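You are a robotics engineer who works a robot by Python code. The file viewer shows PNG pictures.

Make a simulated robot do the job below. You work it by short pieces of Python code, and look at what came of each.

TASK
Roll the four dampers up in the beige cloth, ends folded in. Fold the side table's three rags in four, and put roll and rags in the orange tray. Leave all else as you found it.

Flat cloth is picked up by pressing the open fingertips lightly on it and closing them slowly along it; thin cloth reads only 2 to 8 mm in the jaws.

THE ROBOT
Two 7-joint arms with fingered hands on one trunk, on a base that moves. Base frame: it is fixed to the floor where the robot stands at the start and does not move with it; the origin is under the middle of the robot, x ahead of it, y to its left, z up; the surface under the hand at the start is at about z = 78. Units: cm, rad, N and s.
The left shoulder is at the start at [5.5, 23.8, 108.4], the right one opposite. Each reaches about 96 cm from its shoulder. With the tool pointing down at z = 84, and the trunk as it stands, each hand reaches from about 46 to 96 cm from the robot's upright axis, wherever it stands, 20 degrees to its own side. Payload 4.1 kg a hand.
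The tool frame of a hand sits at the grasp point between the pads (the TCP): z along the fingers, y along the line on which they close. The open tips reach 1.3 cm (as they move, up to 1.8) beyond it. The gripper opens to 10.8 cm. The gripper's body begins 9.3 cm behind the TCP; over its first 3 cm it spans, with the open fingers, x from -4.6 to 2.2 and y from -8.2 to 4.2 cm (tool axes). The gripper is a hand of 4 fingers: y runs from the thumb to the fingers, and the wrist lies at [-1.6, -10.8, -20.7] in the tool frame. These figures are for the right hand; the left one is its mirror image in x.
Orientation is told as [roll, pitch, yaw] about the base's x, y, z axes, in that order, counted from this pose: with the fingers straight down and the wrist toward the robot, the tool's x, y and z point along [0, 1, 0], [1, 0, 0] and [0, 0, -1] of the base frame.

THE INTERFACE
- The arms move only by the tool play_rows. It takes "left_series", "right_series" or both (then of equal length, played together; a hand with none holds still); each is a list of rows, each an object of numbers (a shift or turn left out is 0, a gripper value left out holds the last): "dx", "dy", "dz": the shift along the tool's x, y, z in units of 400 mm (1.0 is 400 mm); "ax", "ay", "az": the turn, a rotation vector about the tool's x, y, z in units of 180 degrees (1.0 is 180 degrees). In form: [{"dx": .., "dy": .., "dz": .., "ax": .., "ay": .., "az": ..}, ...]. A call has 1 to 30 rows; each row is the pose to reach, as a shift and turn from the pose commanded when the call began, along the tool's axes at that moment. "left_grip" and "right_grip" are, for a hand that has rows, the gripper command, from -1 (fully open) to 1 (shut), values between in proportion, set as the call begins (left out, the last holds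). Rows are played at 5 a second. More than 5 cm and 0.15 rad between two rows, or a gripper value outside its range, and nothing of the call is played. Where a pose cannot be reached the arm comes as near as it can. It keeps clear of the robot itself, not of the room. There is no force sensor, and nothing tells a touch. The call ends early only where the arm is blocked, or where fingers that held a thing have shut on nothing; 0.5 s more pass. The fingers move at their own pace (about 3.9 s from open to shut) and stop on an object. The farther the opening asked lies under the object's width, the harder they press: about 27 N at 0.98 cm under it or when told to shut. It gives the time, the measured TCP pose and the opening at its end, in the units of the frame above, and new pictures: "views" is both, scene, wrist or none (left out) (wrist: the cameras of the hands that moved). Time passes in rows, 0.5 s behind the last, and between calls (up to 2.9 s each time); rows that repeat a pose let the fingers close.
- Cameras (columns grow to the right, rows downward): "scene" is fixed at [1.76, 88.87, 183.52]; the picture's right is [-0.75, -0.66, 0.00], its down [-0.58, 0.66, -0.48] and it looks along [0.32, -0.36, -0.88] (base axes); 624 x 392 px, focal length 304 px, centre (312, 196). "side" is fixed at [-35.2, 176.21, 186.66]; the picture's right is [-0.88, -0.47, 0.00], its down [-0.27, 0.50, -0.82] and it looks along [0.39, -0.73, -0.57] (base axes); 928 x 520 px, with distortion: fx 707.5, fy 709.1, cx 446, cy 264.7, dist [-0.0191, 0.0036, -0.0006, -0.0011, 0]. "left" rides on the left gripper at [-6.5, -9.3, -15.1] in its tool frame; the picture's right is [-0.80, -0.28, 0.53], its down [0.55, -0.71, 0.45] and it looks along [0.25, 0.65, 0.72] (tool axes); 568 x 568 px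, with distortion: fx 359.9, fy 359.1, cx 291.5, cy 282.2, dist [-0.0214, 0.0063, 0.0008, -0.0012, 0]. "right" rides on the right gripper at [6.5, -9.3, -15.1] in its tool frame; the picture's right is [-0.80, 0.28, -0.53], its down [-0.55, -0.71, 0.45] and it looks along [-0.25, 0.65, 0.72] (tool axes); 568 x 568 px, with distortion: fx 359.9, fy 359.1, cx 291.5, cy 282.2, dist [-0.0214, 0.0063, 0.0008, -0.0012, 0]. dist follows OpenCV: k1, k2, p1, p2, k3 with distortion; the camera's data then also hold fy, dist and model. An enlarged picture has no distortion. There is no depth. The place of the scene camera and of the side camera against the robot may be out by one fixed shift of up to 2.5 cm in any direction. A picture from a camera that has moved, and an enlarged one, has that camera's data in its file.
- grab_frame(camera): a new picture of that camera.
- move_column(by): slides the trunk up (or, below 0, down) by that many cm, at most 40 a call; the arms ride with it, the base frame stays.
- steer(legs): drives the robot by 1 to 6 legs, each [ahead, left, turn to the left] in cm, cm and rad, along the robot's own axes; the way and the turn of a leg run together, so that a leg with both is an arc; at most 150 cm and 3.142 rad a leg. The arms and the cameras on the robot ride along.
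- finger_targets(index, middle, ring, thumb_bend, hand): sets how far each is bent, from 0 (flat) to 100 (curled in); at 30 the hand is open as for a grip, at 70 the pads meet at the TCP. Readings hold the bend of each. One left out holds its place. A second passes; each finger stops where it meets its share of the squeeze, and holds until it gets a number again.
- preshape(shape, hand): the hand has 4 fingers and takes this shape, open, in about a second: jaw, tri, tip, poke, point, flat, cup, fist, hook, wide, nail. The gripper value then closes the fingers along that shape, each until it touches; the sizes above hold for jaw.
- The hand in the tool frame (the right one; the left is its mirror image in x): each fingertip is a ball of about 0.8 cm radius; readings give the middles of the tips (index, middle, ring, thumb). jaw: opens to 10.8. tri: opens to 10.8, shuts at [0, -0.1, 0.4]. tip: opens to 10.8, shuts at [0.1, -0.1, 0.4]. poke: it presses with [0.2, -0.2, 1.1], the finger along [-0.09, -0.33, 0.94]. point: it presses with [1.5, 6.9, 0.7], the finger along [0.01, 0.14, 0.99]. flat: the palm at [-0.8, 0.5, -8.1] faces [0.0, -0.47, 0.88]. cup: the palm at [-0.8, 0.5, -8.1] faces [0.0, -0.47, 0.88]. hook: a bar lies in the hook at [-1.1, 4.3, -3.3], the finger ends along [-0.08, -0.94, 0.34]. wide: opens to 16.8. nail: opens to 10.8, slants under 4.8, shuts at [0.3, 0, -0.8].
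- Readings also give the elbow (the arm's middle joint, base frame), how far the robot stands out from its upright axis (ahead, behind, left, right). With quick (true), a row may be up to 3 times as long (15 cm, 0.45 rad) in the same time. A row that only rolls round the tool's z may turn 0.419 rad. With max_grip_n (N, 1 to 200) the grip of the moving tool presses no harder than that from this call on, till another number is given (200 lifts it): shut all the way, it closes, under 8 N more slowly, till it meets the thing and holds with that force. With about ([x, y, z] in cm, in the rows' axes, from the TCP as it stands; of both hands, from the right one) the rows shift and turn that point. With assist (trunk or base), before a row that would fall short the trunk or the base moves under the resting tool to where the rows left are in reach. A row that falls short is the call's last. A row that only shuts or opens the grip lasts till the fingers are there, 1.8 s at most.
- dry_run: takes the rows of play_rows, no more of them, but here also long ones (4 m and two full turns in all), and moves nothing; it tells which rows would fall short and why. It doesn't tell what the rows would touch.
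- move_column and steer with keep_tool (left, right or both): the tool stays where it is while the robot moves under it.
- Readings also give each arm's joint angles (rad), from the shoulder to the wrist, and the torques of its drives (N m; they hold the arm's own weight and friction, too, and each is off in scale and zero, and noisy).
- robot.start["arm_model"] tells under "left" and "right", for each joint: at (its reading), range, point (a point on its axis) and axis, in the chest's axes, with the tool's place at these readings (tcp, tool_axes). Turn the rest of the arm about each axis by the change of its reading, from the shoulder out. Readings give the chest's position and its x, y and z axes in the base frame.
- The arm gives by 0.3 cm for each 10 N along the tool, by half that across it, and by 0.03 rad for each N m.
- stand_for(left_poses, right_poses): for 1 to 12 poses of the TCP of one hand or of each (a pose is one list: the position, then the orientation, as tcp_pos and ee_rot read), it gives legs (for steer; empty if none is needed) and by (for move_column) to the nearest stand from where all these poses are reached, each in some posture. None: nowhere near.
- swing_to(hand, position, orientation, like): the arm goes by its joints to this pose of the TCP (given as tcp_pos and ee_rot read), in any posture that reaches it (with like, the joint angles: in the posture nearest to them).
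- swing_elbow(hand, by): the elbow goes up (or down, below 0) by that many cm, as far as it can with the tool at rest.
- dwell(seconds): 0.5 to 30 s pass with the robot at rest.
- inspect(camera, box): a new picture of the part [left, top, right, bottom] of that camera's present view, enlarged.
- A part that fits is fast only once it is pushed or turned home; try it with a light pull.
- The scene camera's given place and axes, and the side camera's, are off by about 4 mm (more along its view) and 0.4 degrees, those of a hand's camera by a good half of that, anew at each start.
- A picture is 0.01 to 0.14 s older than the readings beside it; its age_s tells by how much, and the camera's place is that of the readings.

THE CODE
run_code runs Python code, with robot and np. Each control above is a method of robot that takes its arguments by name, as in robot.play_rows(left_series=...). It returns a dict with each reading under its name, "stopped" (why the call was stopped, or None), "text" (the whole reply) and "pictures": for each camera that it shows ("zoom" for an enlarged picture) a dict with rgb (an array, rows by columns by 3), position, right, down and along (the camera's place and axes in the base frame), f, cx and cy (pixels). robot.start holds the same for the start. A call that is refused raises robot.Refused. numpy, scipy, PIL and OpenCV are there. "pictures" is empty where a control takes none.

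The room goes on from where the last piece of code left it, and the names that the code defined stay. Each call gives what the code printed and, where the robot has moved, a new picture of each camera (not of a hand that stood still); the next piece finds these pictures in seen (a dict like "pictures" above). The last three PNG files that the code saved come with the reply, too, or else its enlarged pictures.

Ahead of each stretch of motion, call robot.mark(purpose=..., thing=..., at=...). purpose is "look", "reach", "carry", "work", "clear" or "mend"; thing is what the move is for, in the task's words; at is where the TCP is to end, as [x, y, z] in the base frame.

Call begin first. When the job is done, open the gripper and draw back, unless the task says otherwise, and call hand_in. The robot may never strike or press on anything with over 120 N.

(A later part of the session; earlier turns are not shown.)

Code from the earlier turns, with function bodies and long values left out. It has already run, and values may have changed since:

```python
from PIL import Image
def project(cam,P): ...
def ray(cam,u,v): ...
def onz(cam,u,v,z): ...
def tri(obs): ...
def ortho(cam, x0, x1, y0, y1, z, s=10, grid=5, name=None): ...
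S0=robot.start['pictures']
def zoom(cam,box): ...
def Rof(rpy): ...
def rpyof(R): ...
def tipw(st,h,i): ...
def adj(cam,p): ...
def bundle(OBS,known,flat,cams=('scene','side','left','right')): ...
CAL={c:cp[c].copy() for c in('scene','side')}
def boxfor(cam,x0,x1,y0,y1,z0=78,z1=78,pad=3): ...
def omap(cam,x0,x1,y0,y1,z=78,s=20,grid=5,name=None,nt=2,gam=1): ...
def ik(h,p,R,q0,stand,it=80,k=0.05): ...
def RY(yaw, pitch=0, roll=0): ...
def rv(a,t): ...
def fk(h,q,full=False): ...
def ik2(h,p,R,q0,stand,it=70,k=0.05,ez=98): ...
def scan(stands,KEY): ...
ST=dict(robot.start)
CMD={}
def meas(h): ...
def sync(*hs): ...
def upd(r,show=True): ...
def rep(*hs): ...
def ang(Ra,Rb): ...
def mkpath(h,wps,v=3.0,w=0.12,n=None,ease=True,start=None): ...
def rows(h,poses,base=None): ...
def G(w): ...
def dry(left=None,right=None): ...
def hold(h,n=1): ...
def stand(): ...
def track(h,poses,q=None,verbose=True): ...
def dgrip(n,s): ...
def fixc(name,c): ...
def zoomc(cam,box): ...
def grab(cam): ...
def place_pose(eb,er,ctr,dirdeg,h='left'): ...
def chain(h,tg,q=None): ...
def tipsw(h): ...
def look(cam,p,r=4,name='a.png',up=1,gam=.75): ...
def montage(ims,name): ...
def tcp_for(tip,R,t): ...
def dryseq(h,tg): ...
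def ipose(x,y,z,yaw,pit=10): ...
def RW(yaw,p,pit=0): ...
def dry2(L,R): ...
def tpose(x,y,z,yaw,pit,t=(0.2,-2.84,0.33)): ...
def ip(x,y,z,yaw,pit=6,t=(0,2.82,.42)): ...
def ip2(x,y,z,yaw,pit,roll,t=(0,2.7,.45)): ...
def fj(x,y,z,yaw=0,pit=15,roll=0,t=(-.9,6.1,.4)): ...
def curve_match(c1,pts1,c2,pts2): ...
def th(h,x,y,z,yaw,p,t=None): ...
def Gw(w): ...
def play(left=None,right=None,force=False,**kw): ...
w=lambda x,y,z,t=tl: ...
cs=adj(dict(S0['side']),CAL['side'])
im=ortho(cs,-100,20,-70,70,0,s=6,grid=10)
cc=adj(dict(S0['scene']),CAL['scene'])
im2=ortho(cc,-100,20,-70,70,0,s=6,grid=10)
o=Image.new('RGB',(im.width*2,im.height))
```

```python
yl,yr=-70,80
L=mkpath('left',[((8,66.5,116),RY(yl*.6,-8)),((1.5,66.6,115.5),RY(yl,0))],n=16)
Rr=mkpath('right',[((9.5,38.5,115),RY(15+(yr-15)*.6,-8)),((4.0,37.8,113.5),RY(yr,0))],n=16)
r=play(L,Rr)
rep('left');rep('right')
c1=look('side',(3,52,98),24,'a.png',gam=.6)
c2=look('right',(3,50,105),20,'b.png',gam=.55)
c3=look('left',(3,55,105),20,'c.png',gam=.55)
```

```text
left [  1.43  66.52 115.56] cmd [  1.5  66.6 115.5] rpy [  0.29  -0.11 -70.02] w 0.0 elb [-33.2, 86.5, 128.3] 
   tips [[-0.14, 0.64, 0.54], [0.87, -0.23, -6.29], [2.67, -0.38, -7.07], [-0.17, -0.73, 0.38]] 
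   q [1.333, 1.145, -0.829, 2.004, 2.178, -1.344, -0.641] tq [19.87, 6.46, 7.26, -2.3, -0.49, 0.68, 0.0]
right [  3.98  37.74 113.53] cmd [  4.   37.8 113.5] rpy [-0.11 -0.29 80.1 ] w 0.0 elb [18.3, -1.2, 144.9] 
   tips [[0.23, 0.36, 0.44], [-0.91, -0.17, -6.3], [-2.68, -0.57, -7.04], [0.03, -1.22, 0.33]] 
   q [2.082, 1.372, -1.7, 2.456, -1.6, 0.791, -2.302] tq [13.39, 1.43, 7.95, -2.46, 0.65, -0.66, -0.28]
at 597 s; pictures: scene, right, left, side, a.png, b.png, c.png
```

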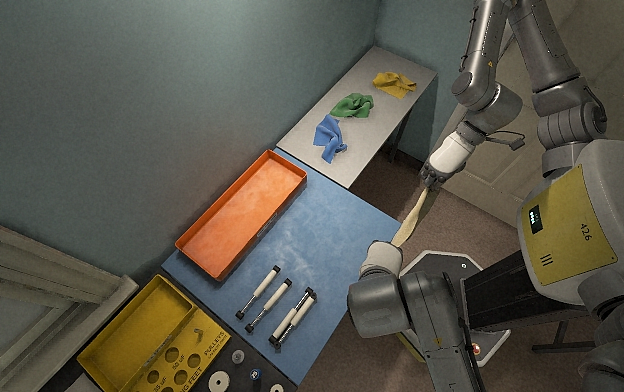

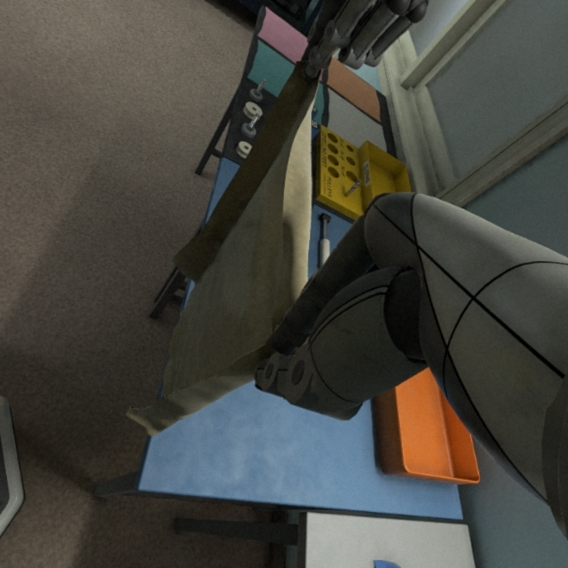

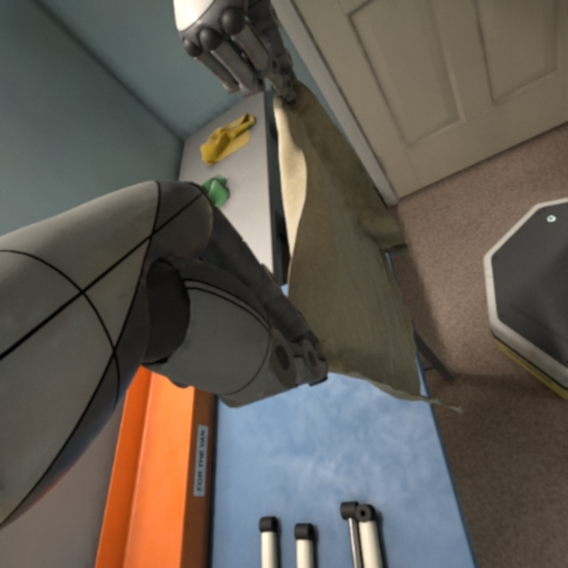

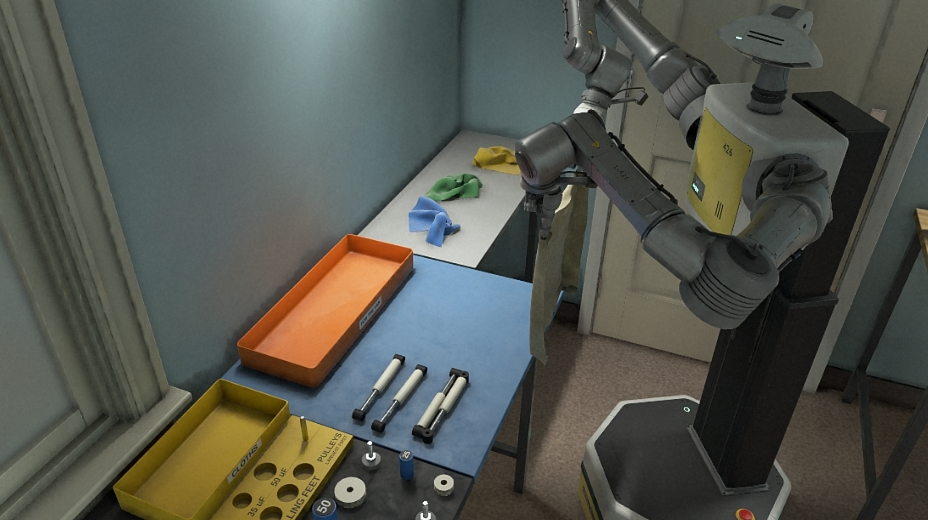

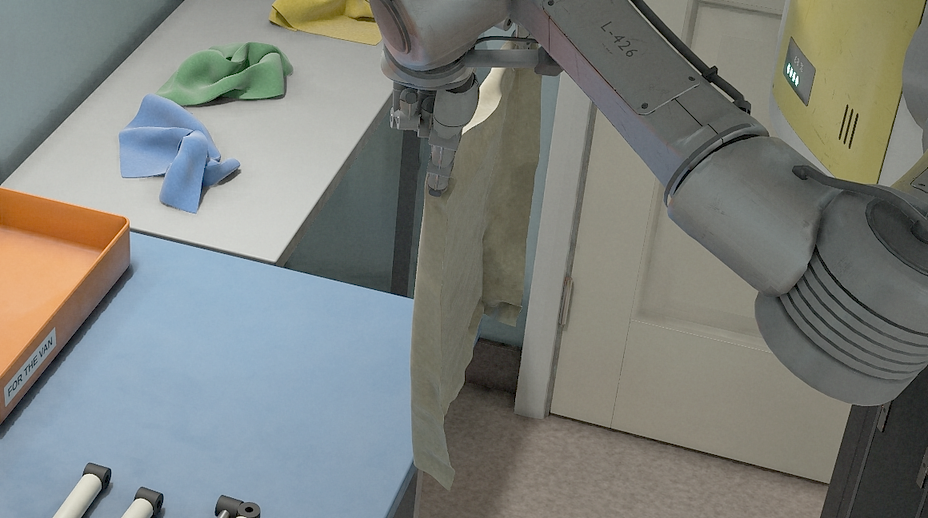

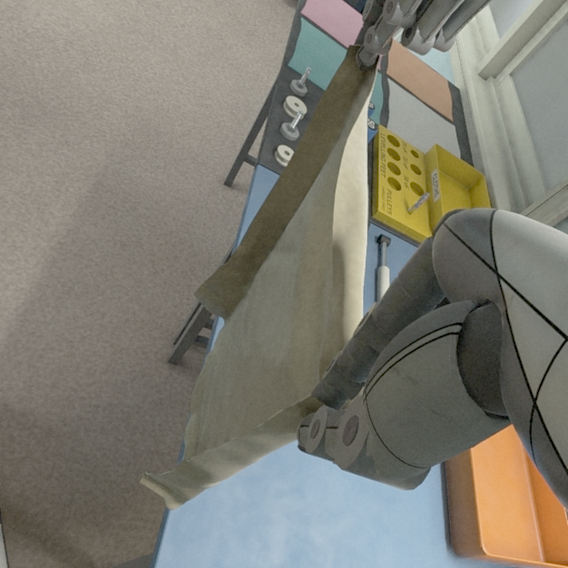

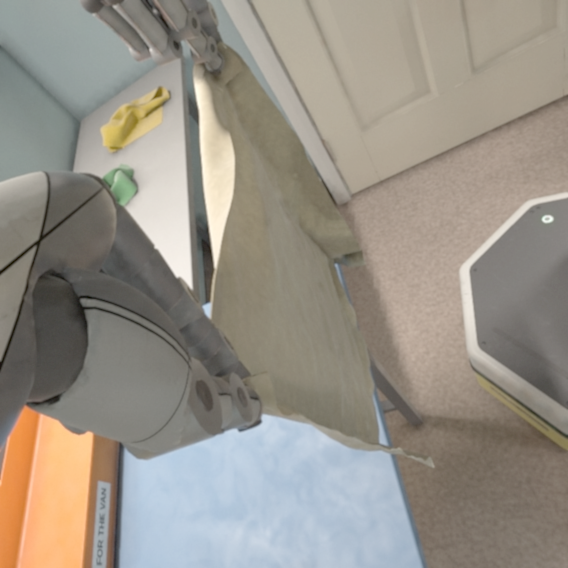

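```python
print(ST["left joints allow a turn about the tool's z of"],ST["right joints allow a turn about the tool's z of"])
for yl,yr in [(-95,100),(-90,92),(-85,85)]:
    L=mkpath('left',[((3,67.3,104),RY(yl*.5-35,0)),((9,67.8,92),RY(yl,0)),((20,68.6,85),RY(yl,0)),((36.8,69.6,81.5),RY(yl,0))],n=28)
    Rr=mkpath('right',[((5.3,37.5,102),RY(yr*.5+40,0)),((10.5,37.7,90.8),RY(yr,0)),((21,38.5,84.5),RY(yr,0)),((37.3,39.4,81.5),RY(yr,0))],n=28)
    print(yl,yr,dry2(L,Rr)[:400])
```

```text
[2.618, -4.189] [5.76, -0.349]
-95 100 left hand would fall short: row 20, 21, 22, 23, 24, 25, 26, 27, 28 (row 20: the arm is stretched; short by 1.1 cm and 0.0 rad; no clear posture reaches the last pose from here; it does with the base 20.0 cm ahead and 0.0 to the left and the trunk moved by -15.0; with assist the robot looks for a place from which the rows are in reach)
-90 92 left hand would fall short: row 20, 21, 22, 23, 24, 25, 26, 27, 28 (row 20: the arm is stretched; short by 0.3 cm and 0.0 rad; no clear posture reaches the last pose from here; it does with the base 20.0 cm ahead and 0.0 to the left and the trunk moved by -15.0; with assist the robot looks for a place from which the rows are in reach)
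-85 85 left hand would fall short: row 21, 22, 23, 24, 25, 26, 27, 28 (row 21: the arm is stretched; short by 1.6 cm and 0.0 rad; no clear posture reaches the last pose from here; it does with the base 20.0 cm ahead and 0.0 to the left; with assist the robot looks for a place from which the rows are in reach)
at 599 s; pictures: scene, side
```

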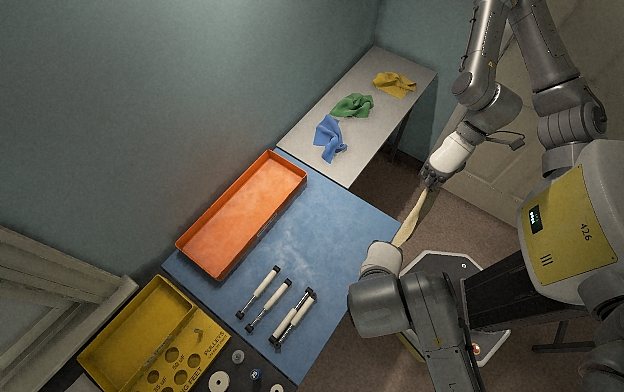

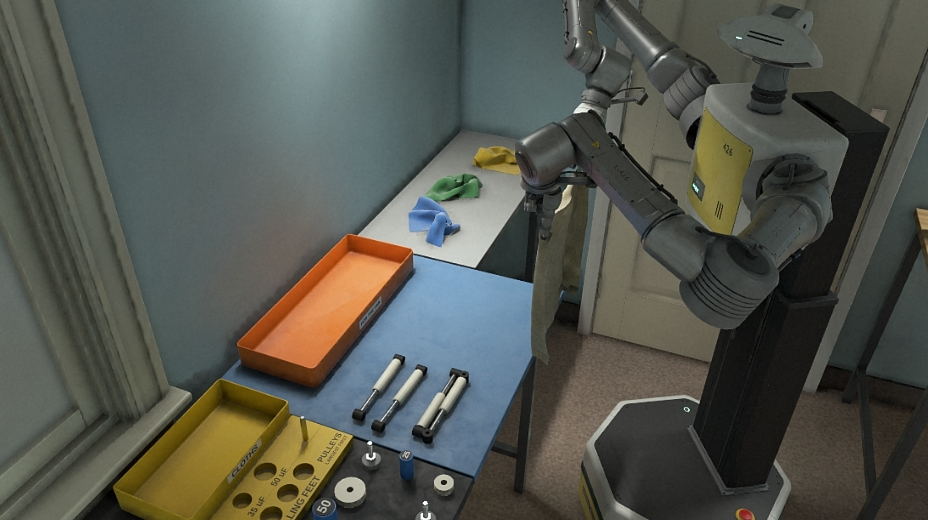

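```python
for ye,pe in [(-60,-35),(-45,-30),(-35,-30),(-25,-25)]:
    L=mkpath('left',[((3,67.3,104),RY(-85,0)),((9,67.8,92),RW(-92,-8)),((20,68.6,85),RW(-78,-22)),((36.8,69.6,81.5),RW(ye,pe))],n=30)
    Rr=mkpath('right',[((5.3,37.5,102),RY(90,0)),((10.5,37.7,90.8),RW(96,-3)),((21,38.5,84.5),RW(90,-10)),((37.3,39.4,81.5),RW(80,-15))],n=30)
    print(ye,pe,dry2(L,Rr)[:300])
```

```text
-60 -35 left hand would fall short: row 29, 30 (row 29: the arm is stretched; short by 1.2 cm and 0.017 rad; the last pose is in reach with the trunk moved by -5.0 cm; with assist the robot looks for a place from which the rows are in reach)
-45 -30 every row is in reach
-35 -30 every row is in reach
-25 -25 every row is in reach
at 599 s; pictures: scene, side
```

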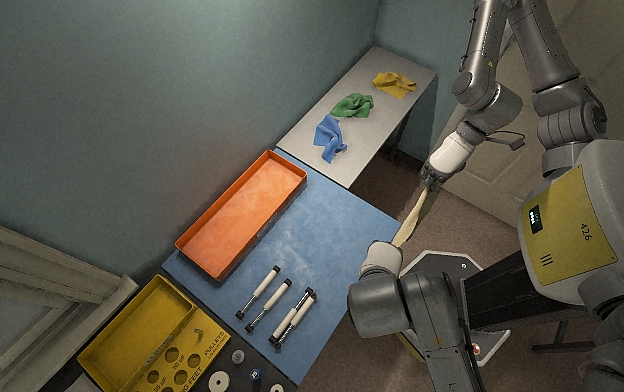

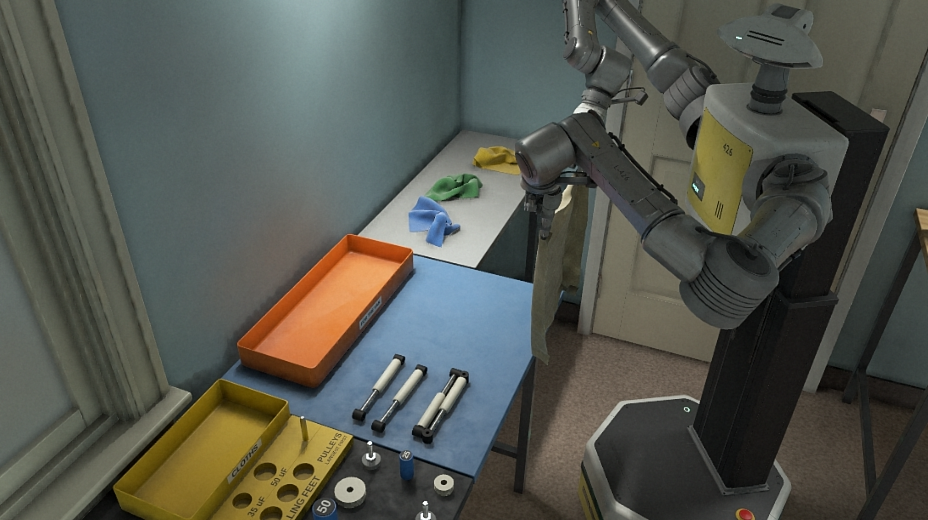

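```python
L=mkpath('left',[((3,67.3,104),RY(-85,0)),((9,67.8,92),RW(-92,-8)),((20,68.6,85),RW(-78,-22))],n=20)
Rr=mkpath('right',[((5.3,37.5,102),RY(90,0)),((10.5,37.7,90.8),RW(96,-3)),((21,38.5,84.5),RW(90,-10))],n=20)
r=play(L,Rr)
c1=look('scene',(12,52,80),22,'a.png',up=2,gam=.65)
c2=look('right',(12,45,80),16,'b.png',gam=.6)
c3=look('left',(12,60,80),16,'c.png',gam=.6)
```

```text
at 606 s; pictures: scene, right, left, side, a.png, b.png, c.png
```

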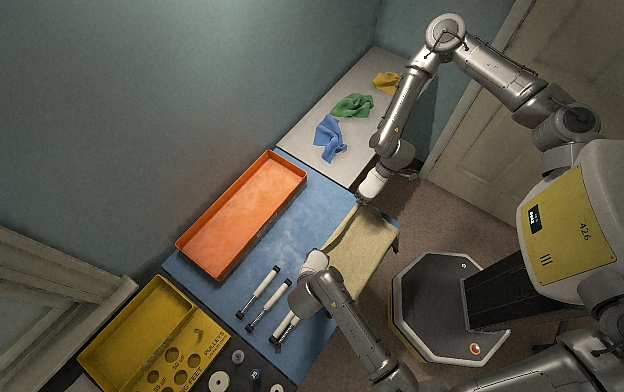

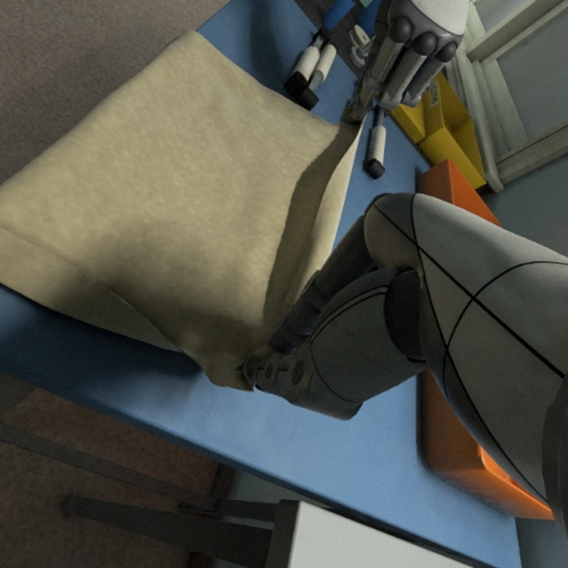

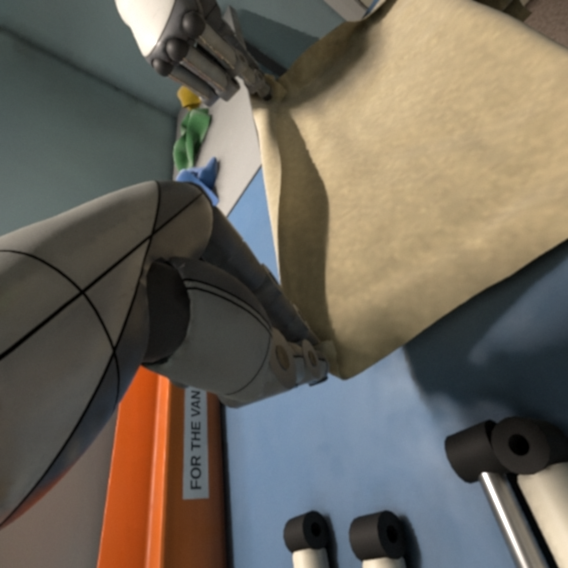

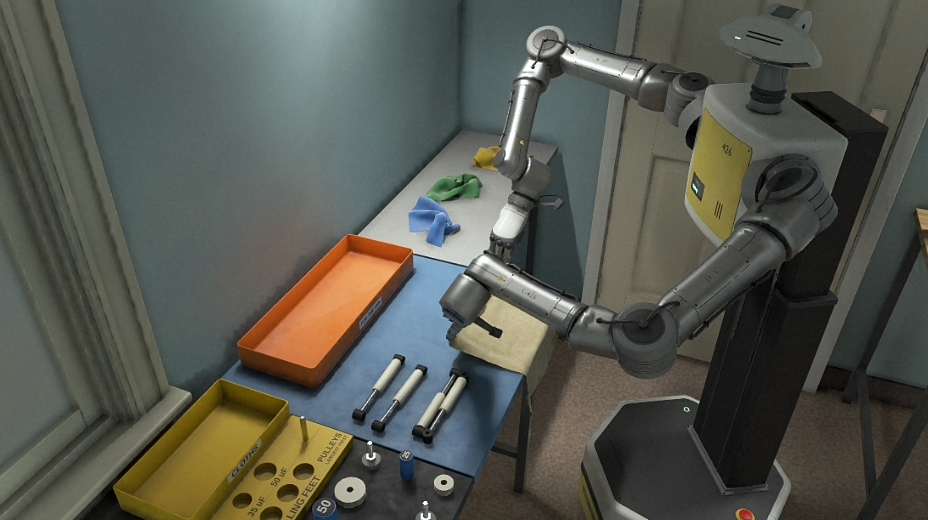

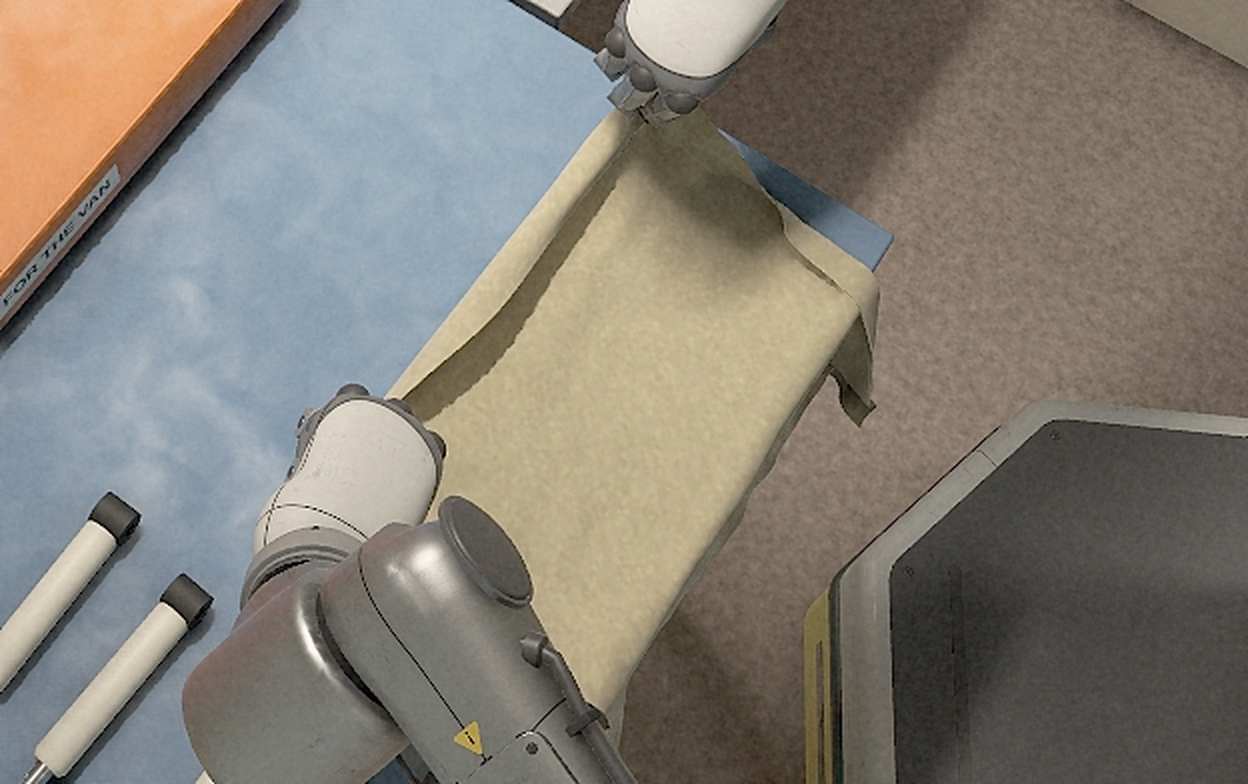

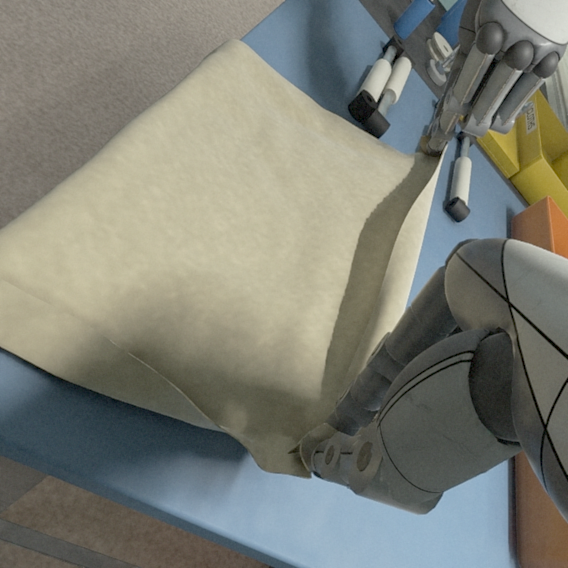

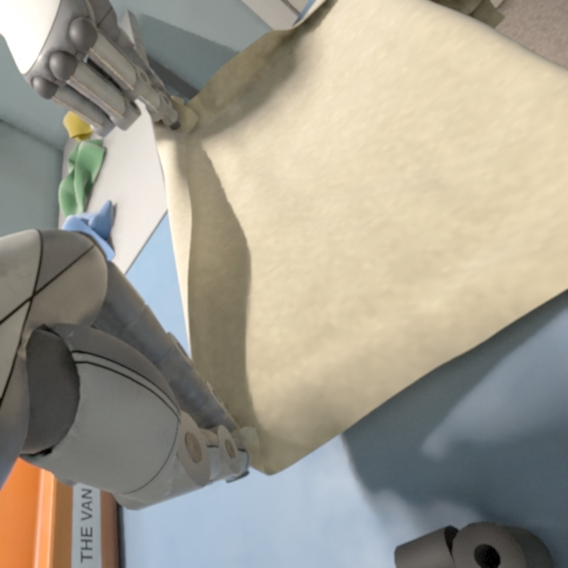

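```python
L=mkpath('left',[((29,69.2,82.3),RW(-62,-28)),((37.3,69.8,80.3),RW(-45,-30))],n=12)
Rr=mkpath('right',[((30,39.0,82.2),RW(86,-8)),((38.6,39.6,80.2),RW(82,-6))],n=12)
r=play(L,Rr)
sc=omap('scene',-2,44,31,75,z=78.3,s=19,grid=2,name='a.png',gam=.7)
c2=look('right',(34,42,79),10,'b.png',gam=.6)
c3=look('left',(34,66,79),10,'c.png',gam=.6)
```

```text
Traceback (most recent call last):
  File "code220", line 3, in <module>
    r=play(L,Rr)
  File "code204", line 9, in play
    if 'every row' not in t: raise RuntimeError(t)
                             ^^^^^^^^^^^^^^^^^^^^^
RuntimeError: left hand would fall short: row 11, 12 (row 11: the arm is stretched; short by 0.8 cm and 0.017 rad; the last pose is in reach with the trunk moved by -5.0 cm; with assist the robot looks for a place from which the rows are in reach)
at 606 s; pictures: scene, side
```

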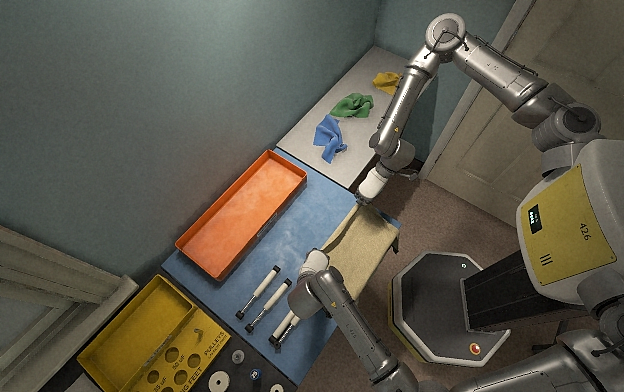

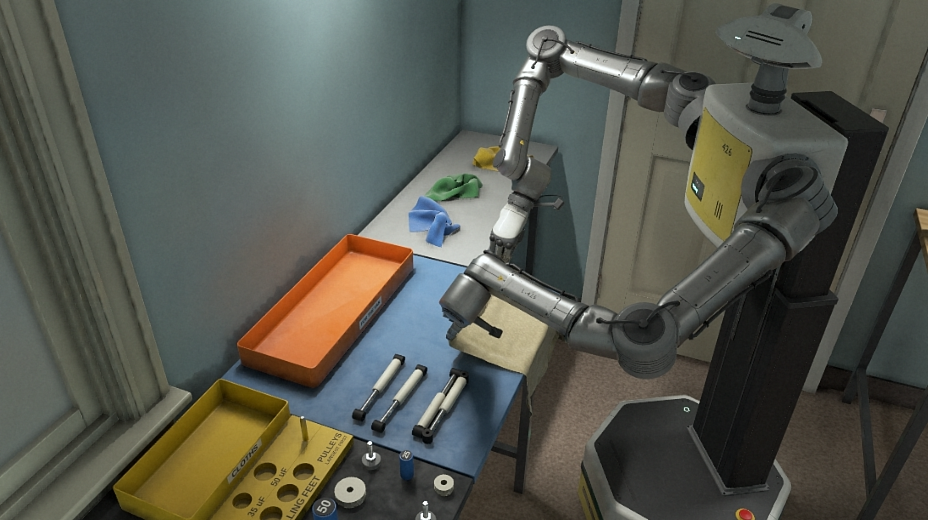

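```python
L=mkpath('left',[((29,69.2,82.3),RW(-55,-28)),((37.2,69.8,80.3),RW(-30,-30))],n=13)
Rr=mkpath('right',[((30,39.0,82.2),RW(86,-8)),((38.6,39.6,80.2),RW(82,-6))],n=13)
r=play(L,Rr)
sc=omap('scene',-2,44,31,75,z=78.3,s=19,grid=2,name='a.png',gam=.7)
c2=look('right',(34,42,79),10,'b.png',gam=.6)
c3=look('left',(34,66,79),10,'c.png',gam=.6)
```

```text
at 610 s; pictures: scene, right, left, side, a.png, b.png, c.png
```

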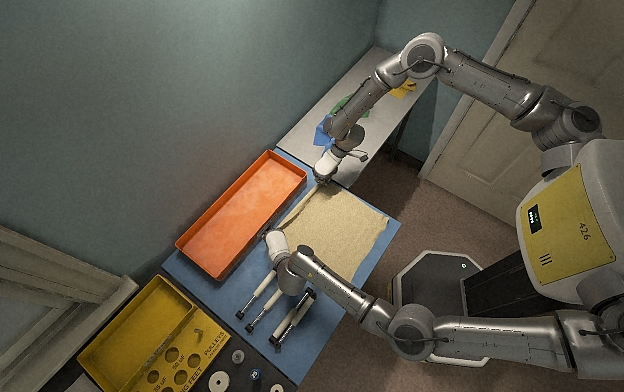

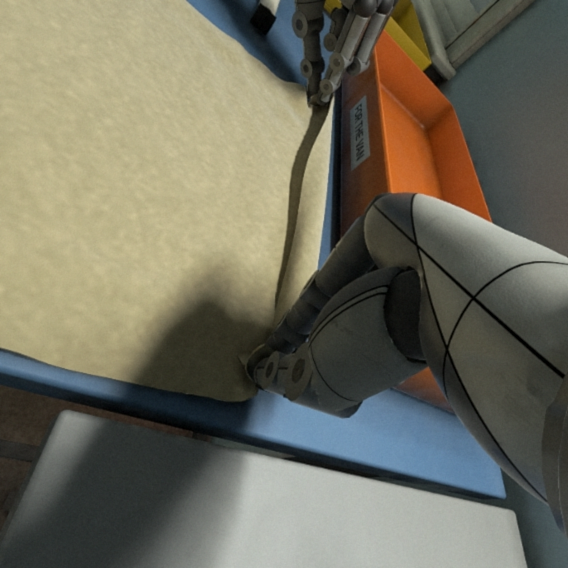

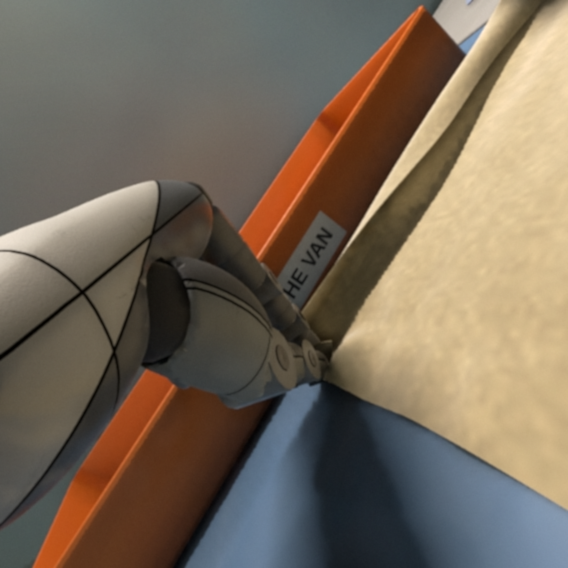

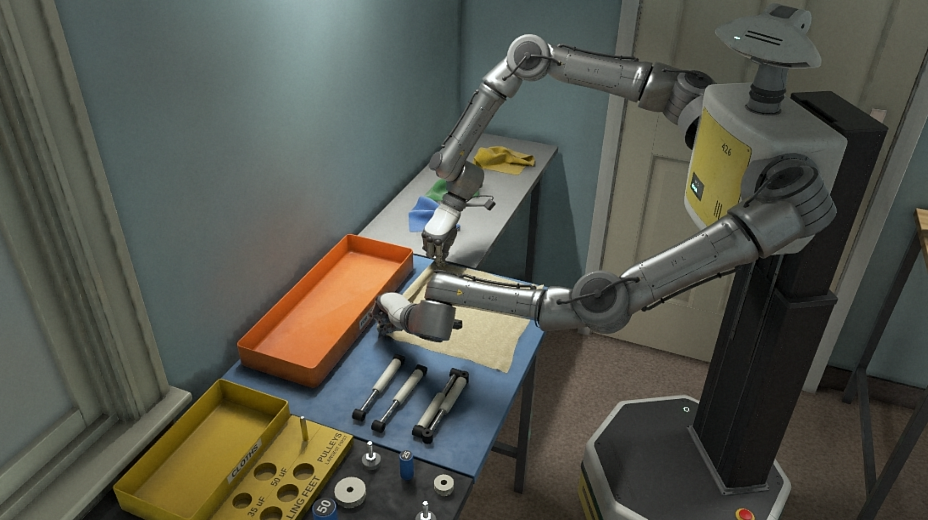

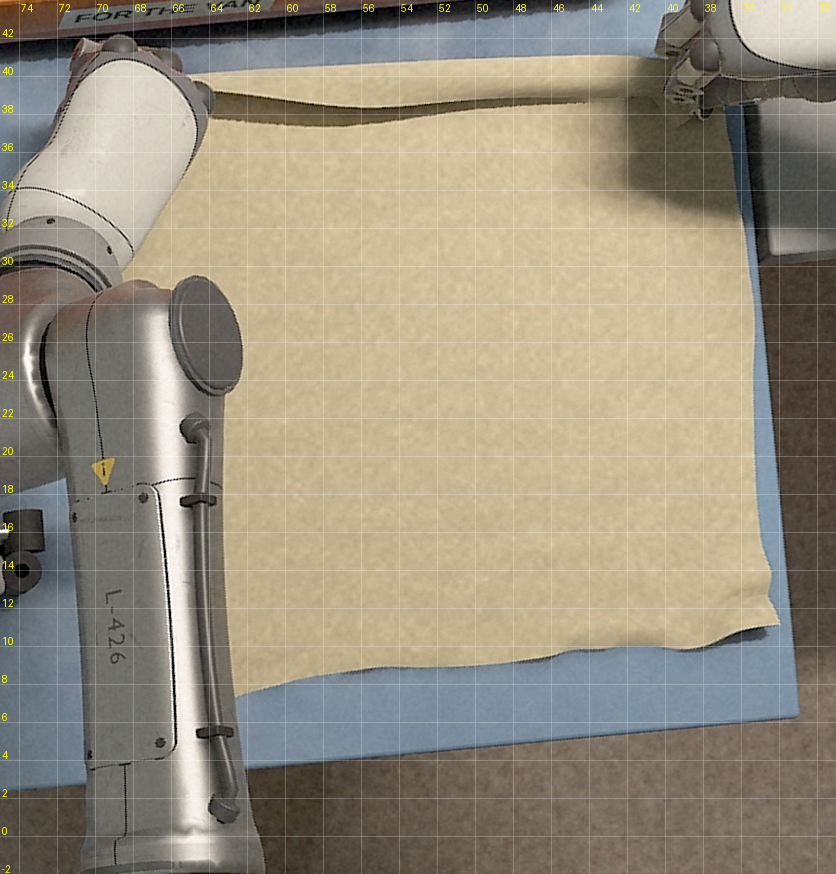

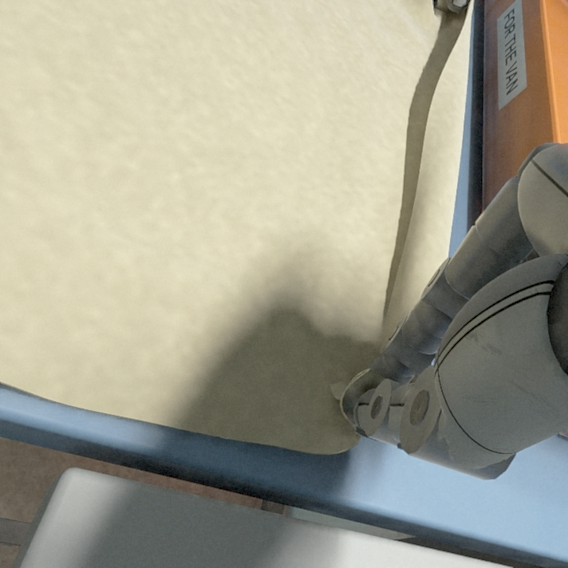

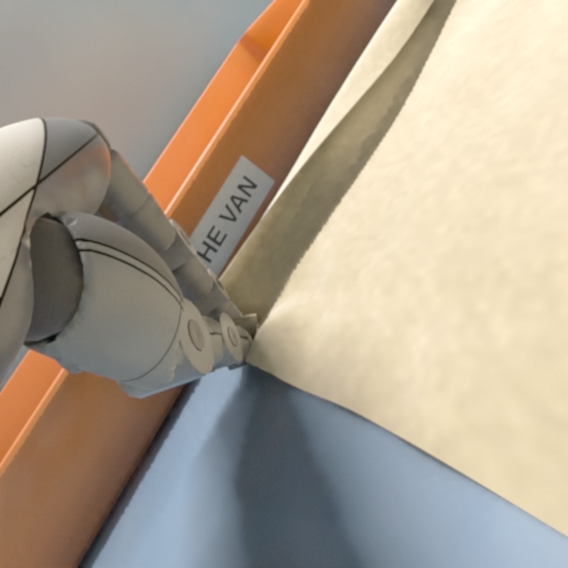

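```python
p,R=CMD['left']
L=[(p+[0,0.3*i,0.05*i],R) for i in range(1,5)]
L+=mkpath('left',[(p+[-1,2,4],RW(-27,-26)),((29,80,87),RW(-5,-8)),((25.8,83.6,87),RY(2.3,0,-3))],start=L[-1],n=13)
r=play(L,lw=3.4)
r=upd(robot.preshape(shape='jaw',hand='left'))
sc=omap('scene',0,46,31,75,z=78.1,s=19,grid=2,name='a.png',gam=.7)
sd=omap('side',0,46,31,75,z=78.1,s=19,grid=2,name='b.png',gam=.7)
c3=look('left',(25.6,84,79),11,'c.png',gam=.6)
```

```text
at 616 s; pictures: scene, left, side, a.png, b.png, c.png
```

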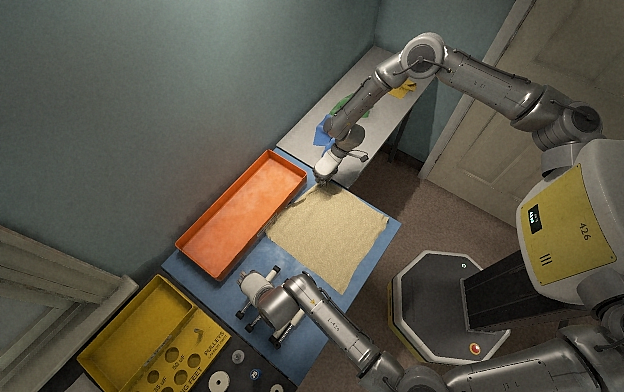

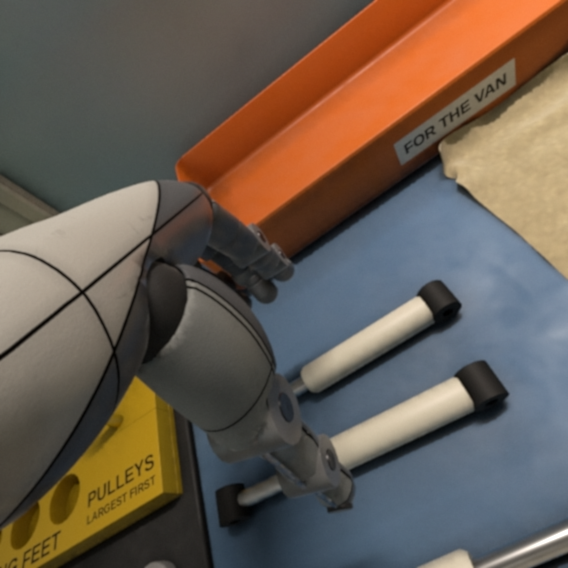

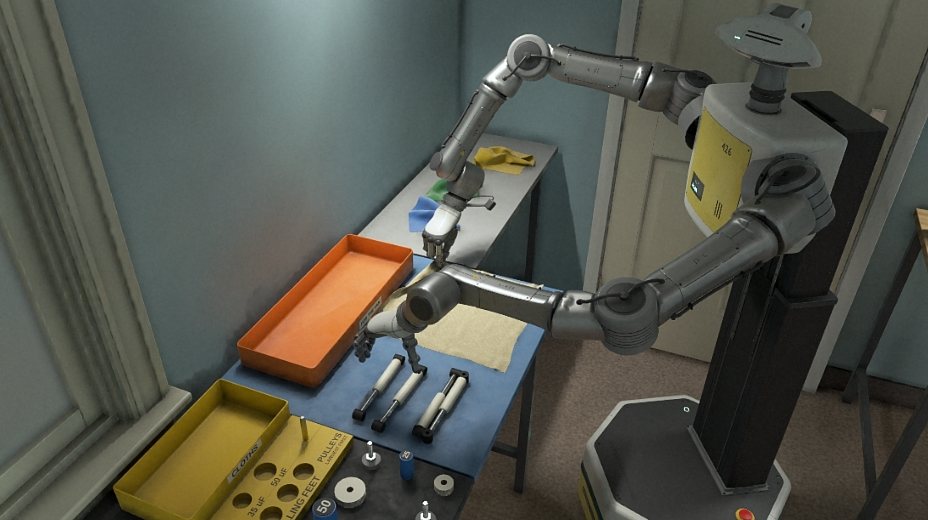

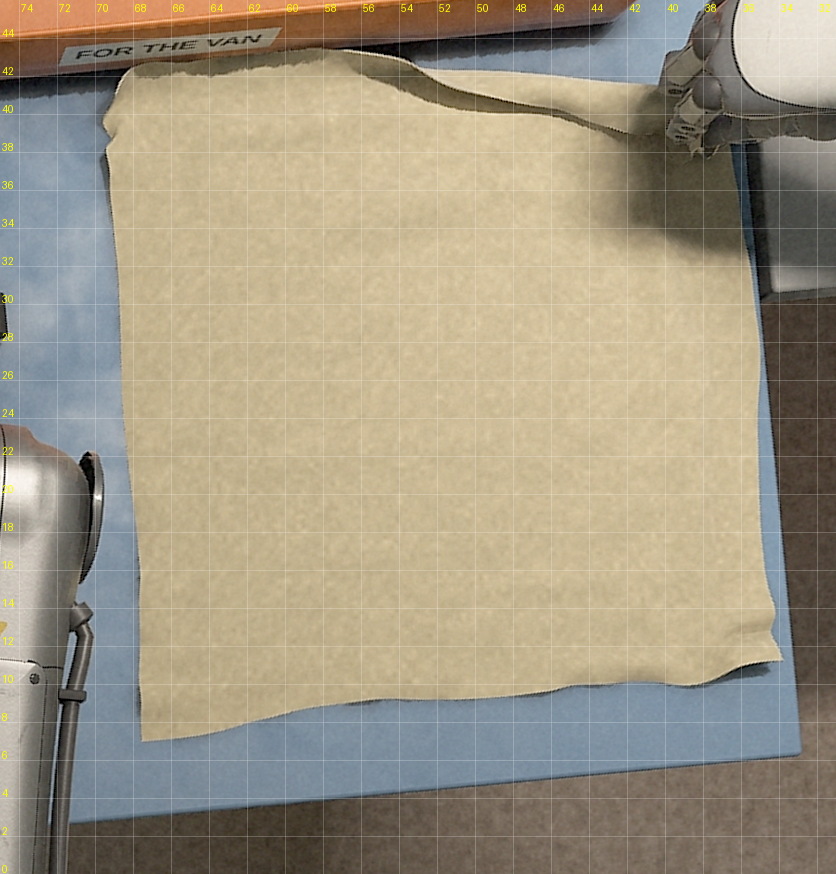

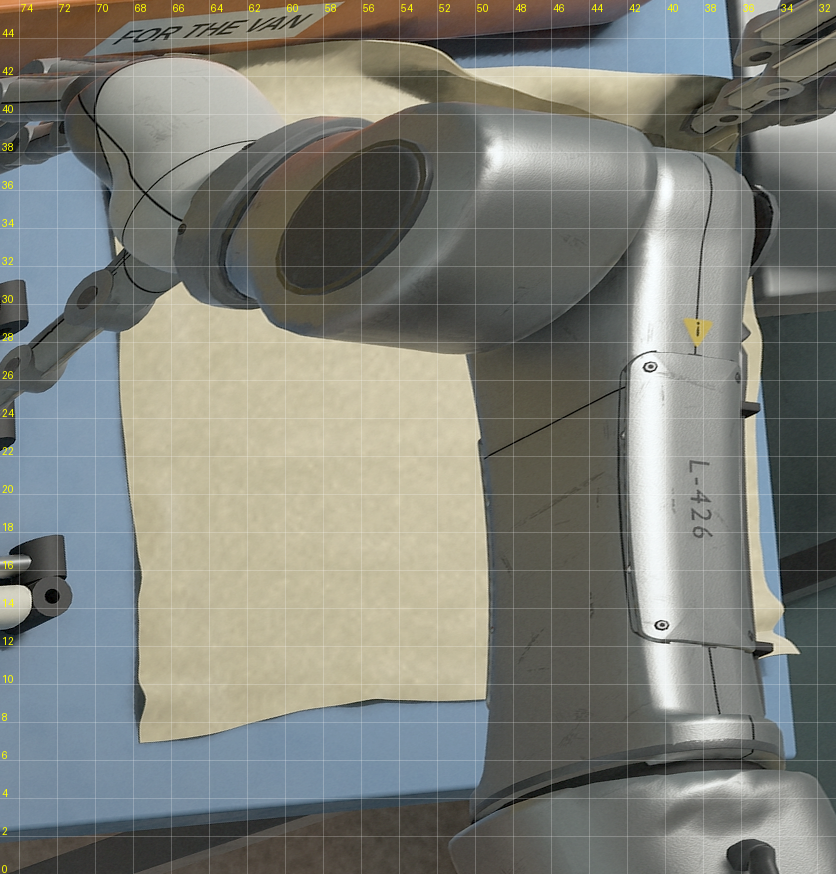

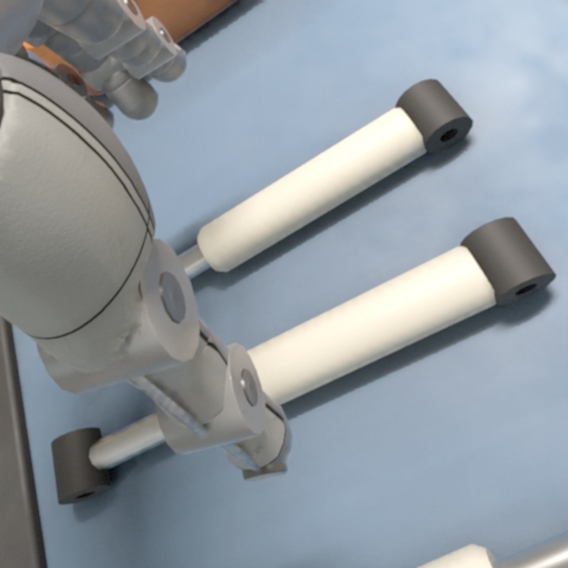

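```python
robot.mark(purpose='reach',thing='two dampers',at=[25.65,83.5,79.4])
Rg=RY(-3,0,-3)
r=play(mkpath('left',[((25.7,83.5,82),Rg),((25.7,83.5,79.4),Rg)],n=7),lw=10.2)
r=play(hold('left',12),lw=0,max_grip_n=22)
rep('left')
c3=look('left',(25.6,84,79),12,'c.png',gam=.6)
c2=look('side',(25.6,85,79),12,'b.png',gam=.7)
```

```text
left [25.69 83.47 79.49] cmd [25.7 83.5 79.4] rpy [-3.09 -0.11 -2.92] w 3.4 elb [-17.1, 75.9, 108.7] 
   tips [[-0.76, 2.6, 0.5], [1.04, 2.38, 0.44], [2.72, 2.13, -0.02], [0.19, -2.81, 0.29]] 
   q [1.059, 0.48, -1.059, 0.908, 1.325, -0.742, -0.145] tq [26.38, 6.91, 5.46, 3.54, -1.08, 1.03, -0.05]
at 627 s; pictures: scene, left, side, c.png, b.png
```

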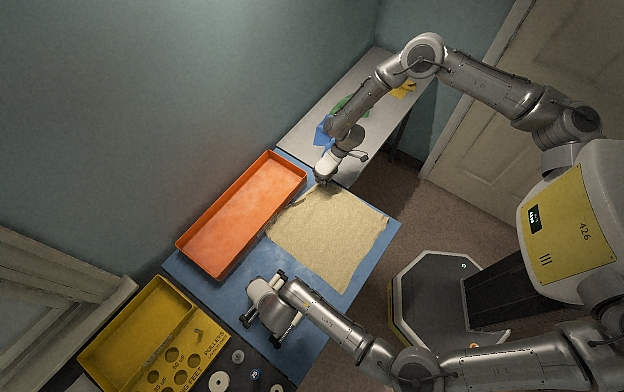

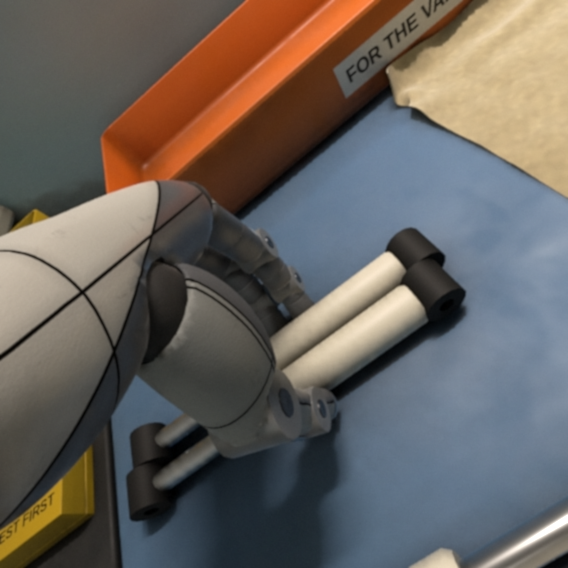

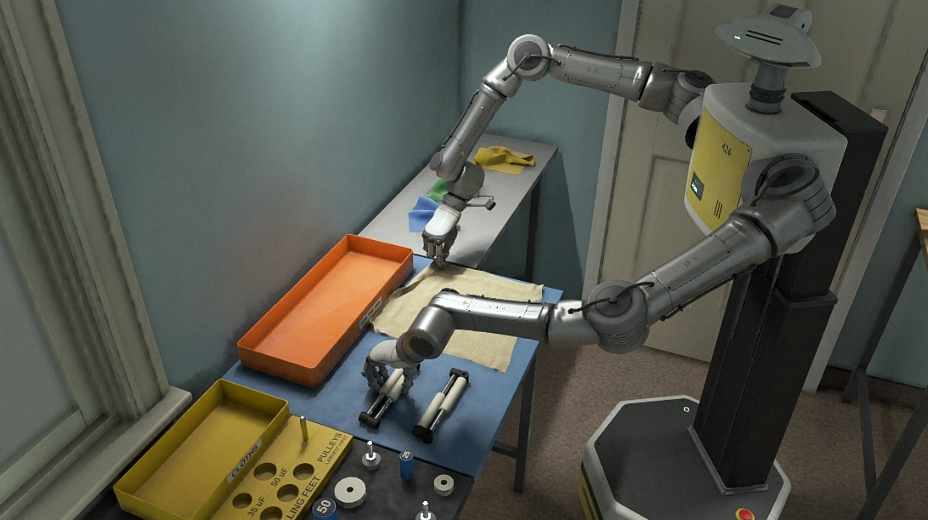

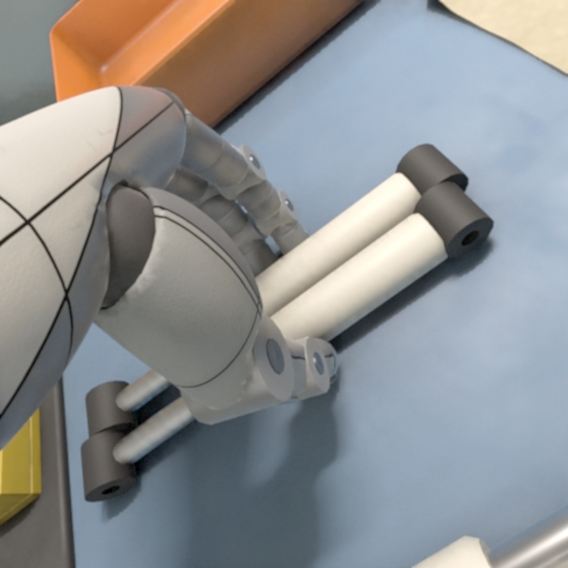

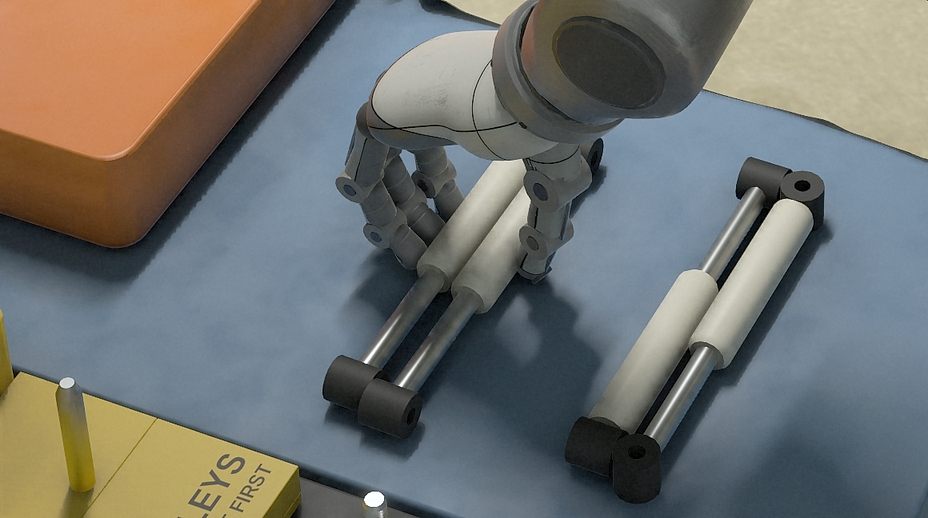

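```python
rep('left'); rep('right')
print(CMD)
```

```text
left [25.69 83.47 79.49] cmd [25.7 83.5 79.4] rpy [-3.09 -0.11 -2.92] w 3.4 elb [-17.1, 75.9, 108.7] 
   tips [[-0.76, 2.6, 0.5], [1.04, 2.38, 0.44], [2.72, 2.13, -0.02], [0.19, -2.81, 0.29]] 
   q [1.059, 0.48, -1.059, 0.908, 1.325, -0.742, -0.145] tq [26.38, 6.91, 5.46, 3.54, -1.08, 1.03, -0.05]
right [38.57 39.59 80.28] cmd [38.6 39.6 80.2] rpy [-5.79 -0.92 82.22] w 0.0 elb [25.1, 16.9, 130.5] 
   tips [[0.24, 0.39, 0.37], [-0.91, -0.17, -6.3], [-2.68, -0.57, -7.04], [0.09, -1.1, 0.28]] 
   q [1.649, 0.822, -2.475, 1.342, -2.311, -0.232, -2.1] tq [24.67, 7.74, 5.37, -2.42, 0.3, -0.38, -0.24]
{'left': (array([25.7, 83.5, 79.4]), array([[ 0.05,  1.  , -0.  ],
       [ 1.  , -0.05, -0.05],
       [-0.05,  0.  , -1.  ]])), 'right': (array([38.6, 39.6, 80.2]), array([[-0.98,  0.14,  0.1 ],
       [ 0.14,  0.99, -0.  ],
       [-0.1 ,  0.01, -0.99]]))}
at 627 s; pictures: none, as the robot has not moved
```

```python
omap('scene',0,55,25,100,z=78.5,s=14,name='a.png',gam=.8)
cl=look('left',(25.7,85,79),r=13,name='b.png')
look('side',(25,65,79),r=35,name='c.png')
```

```text
at 630 s; pictures: a.png, b.png, c.png
```

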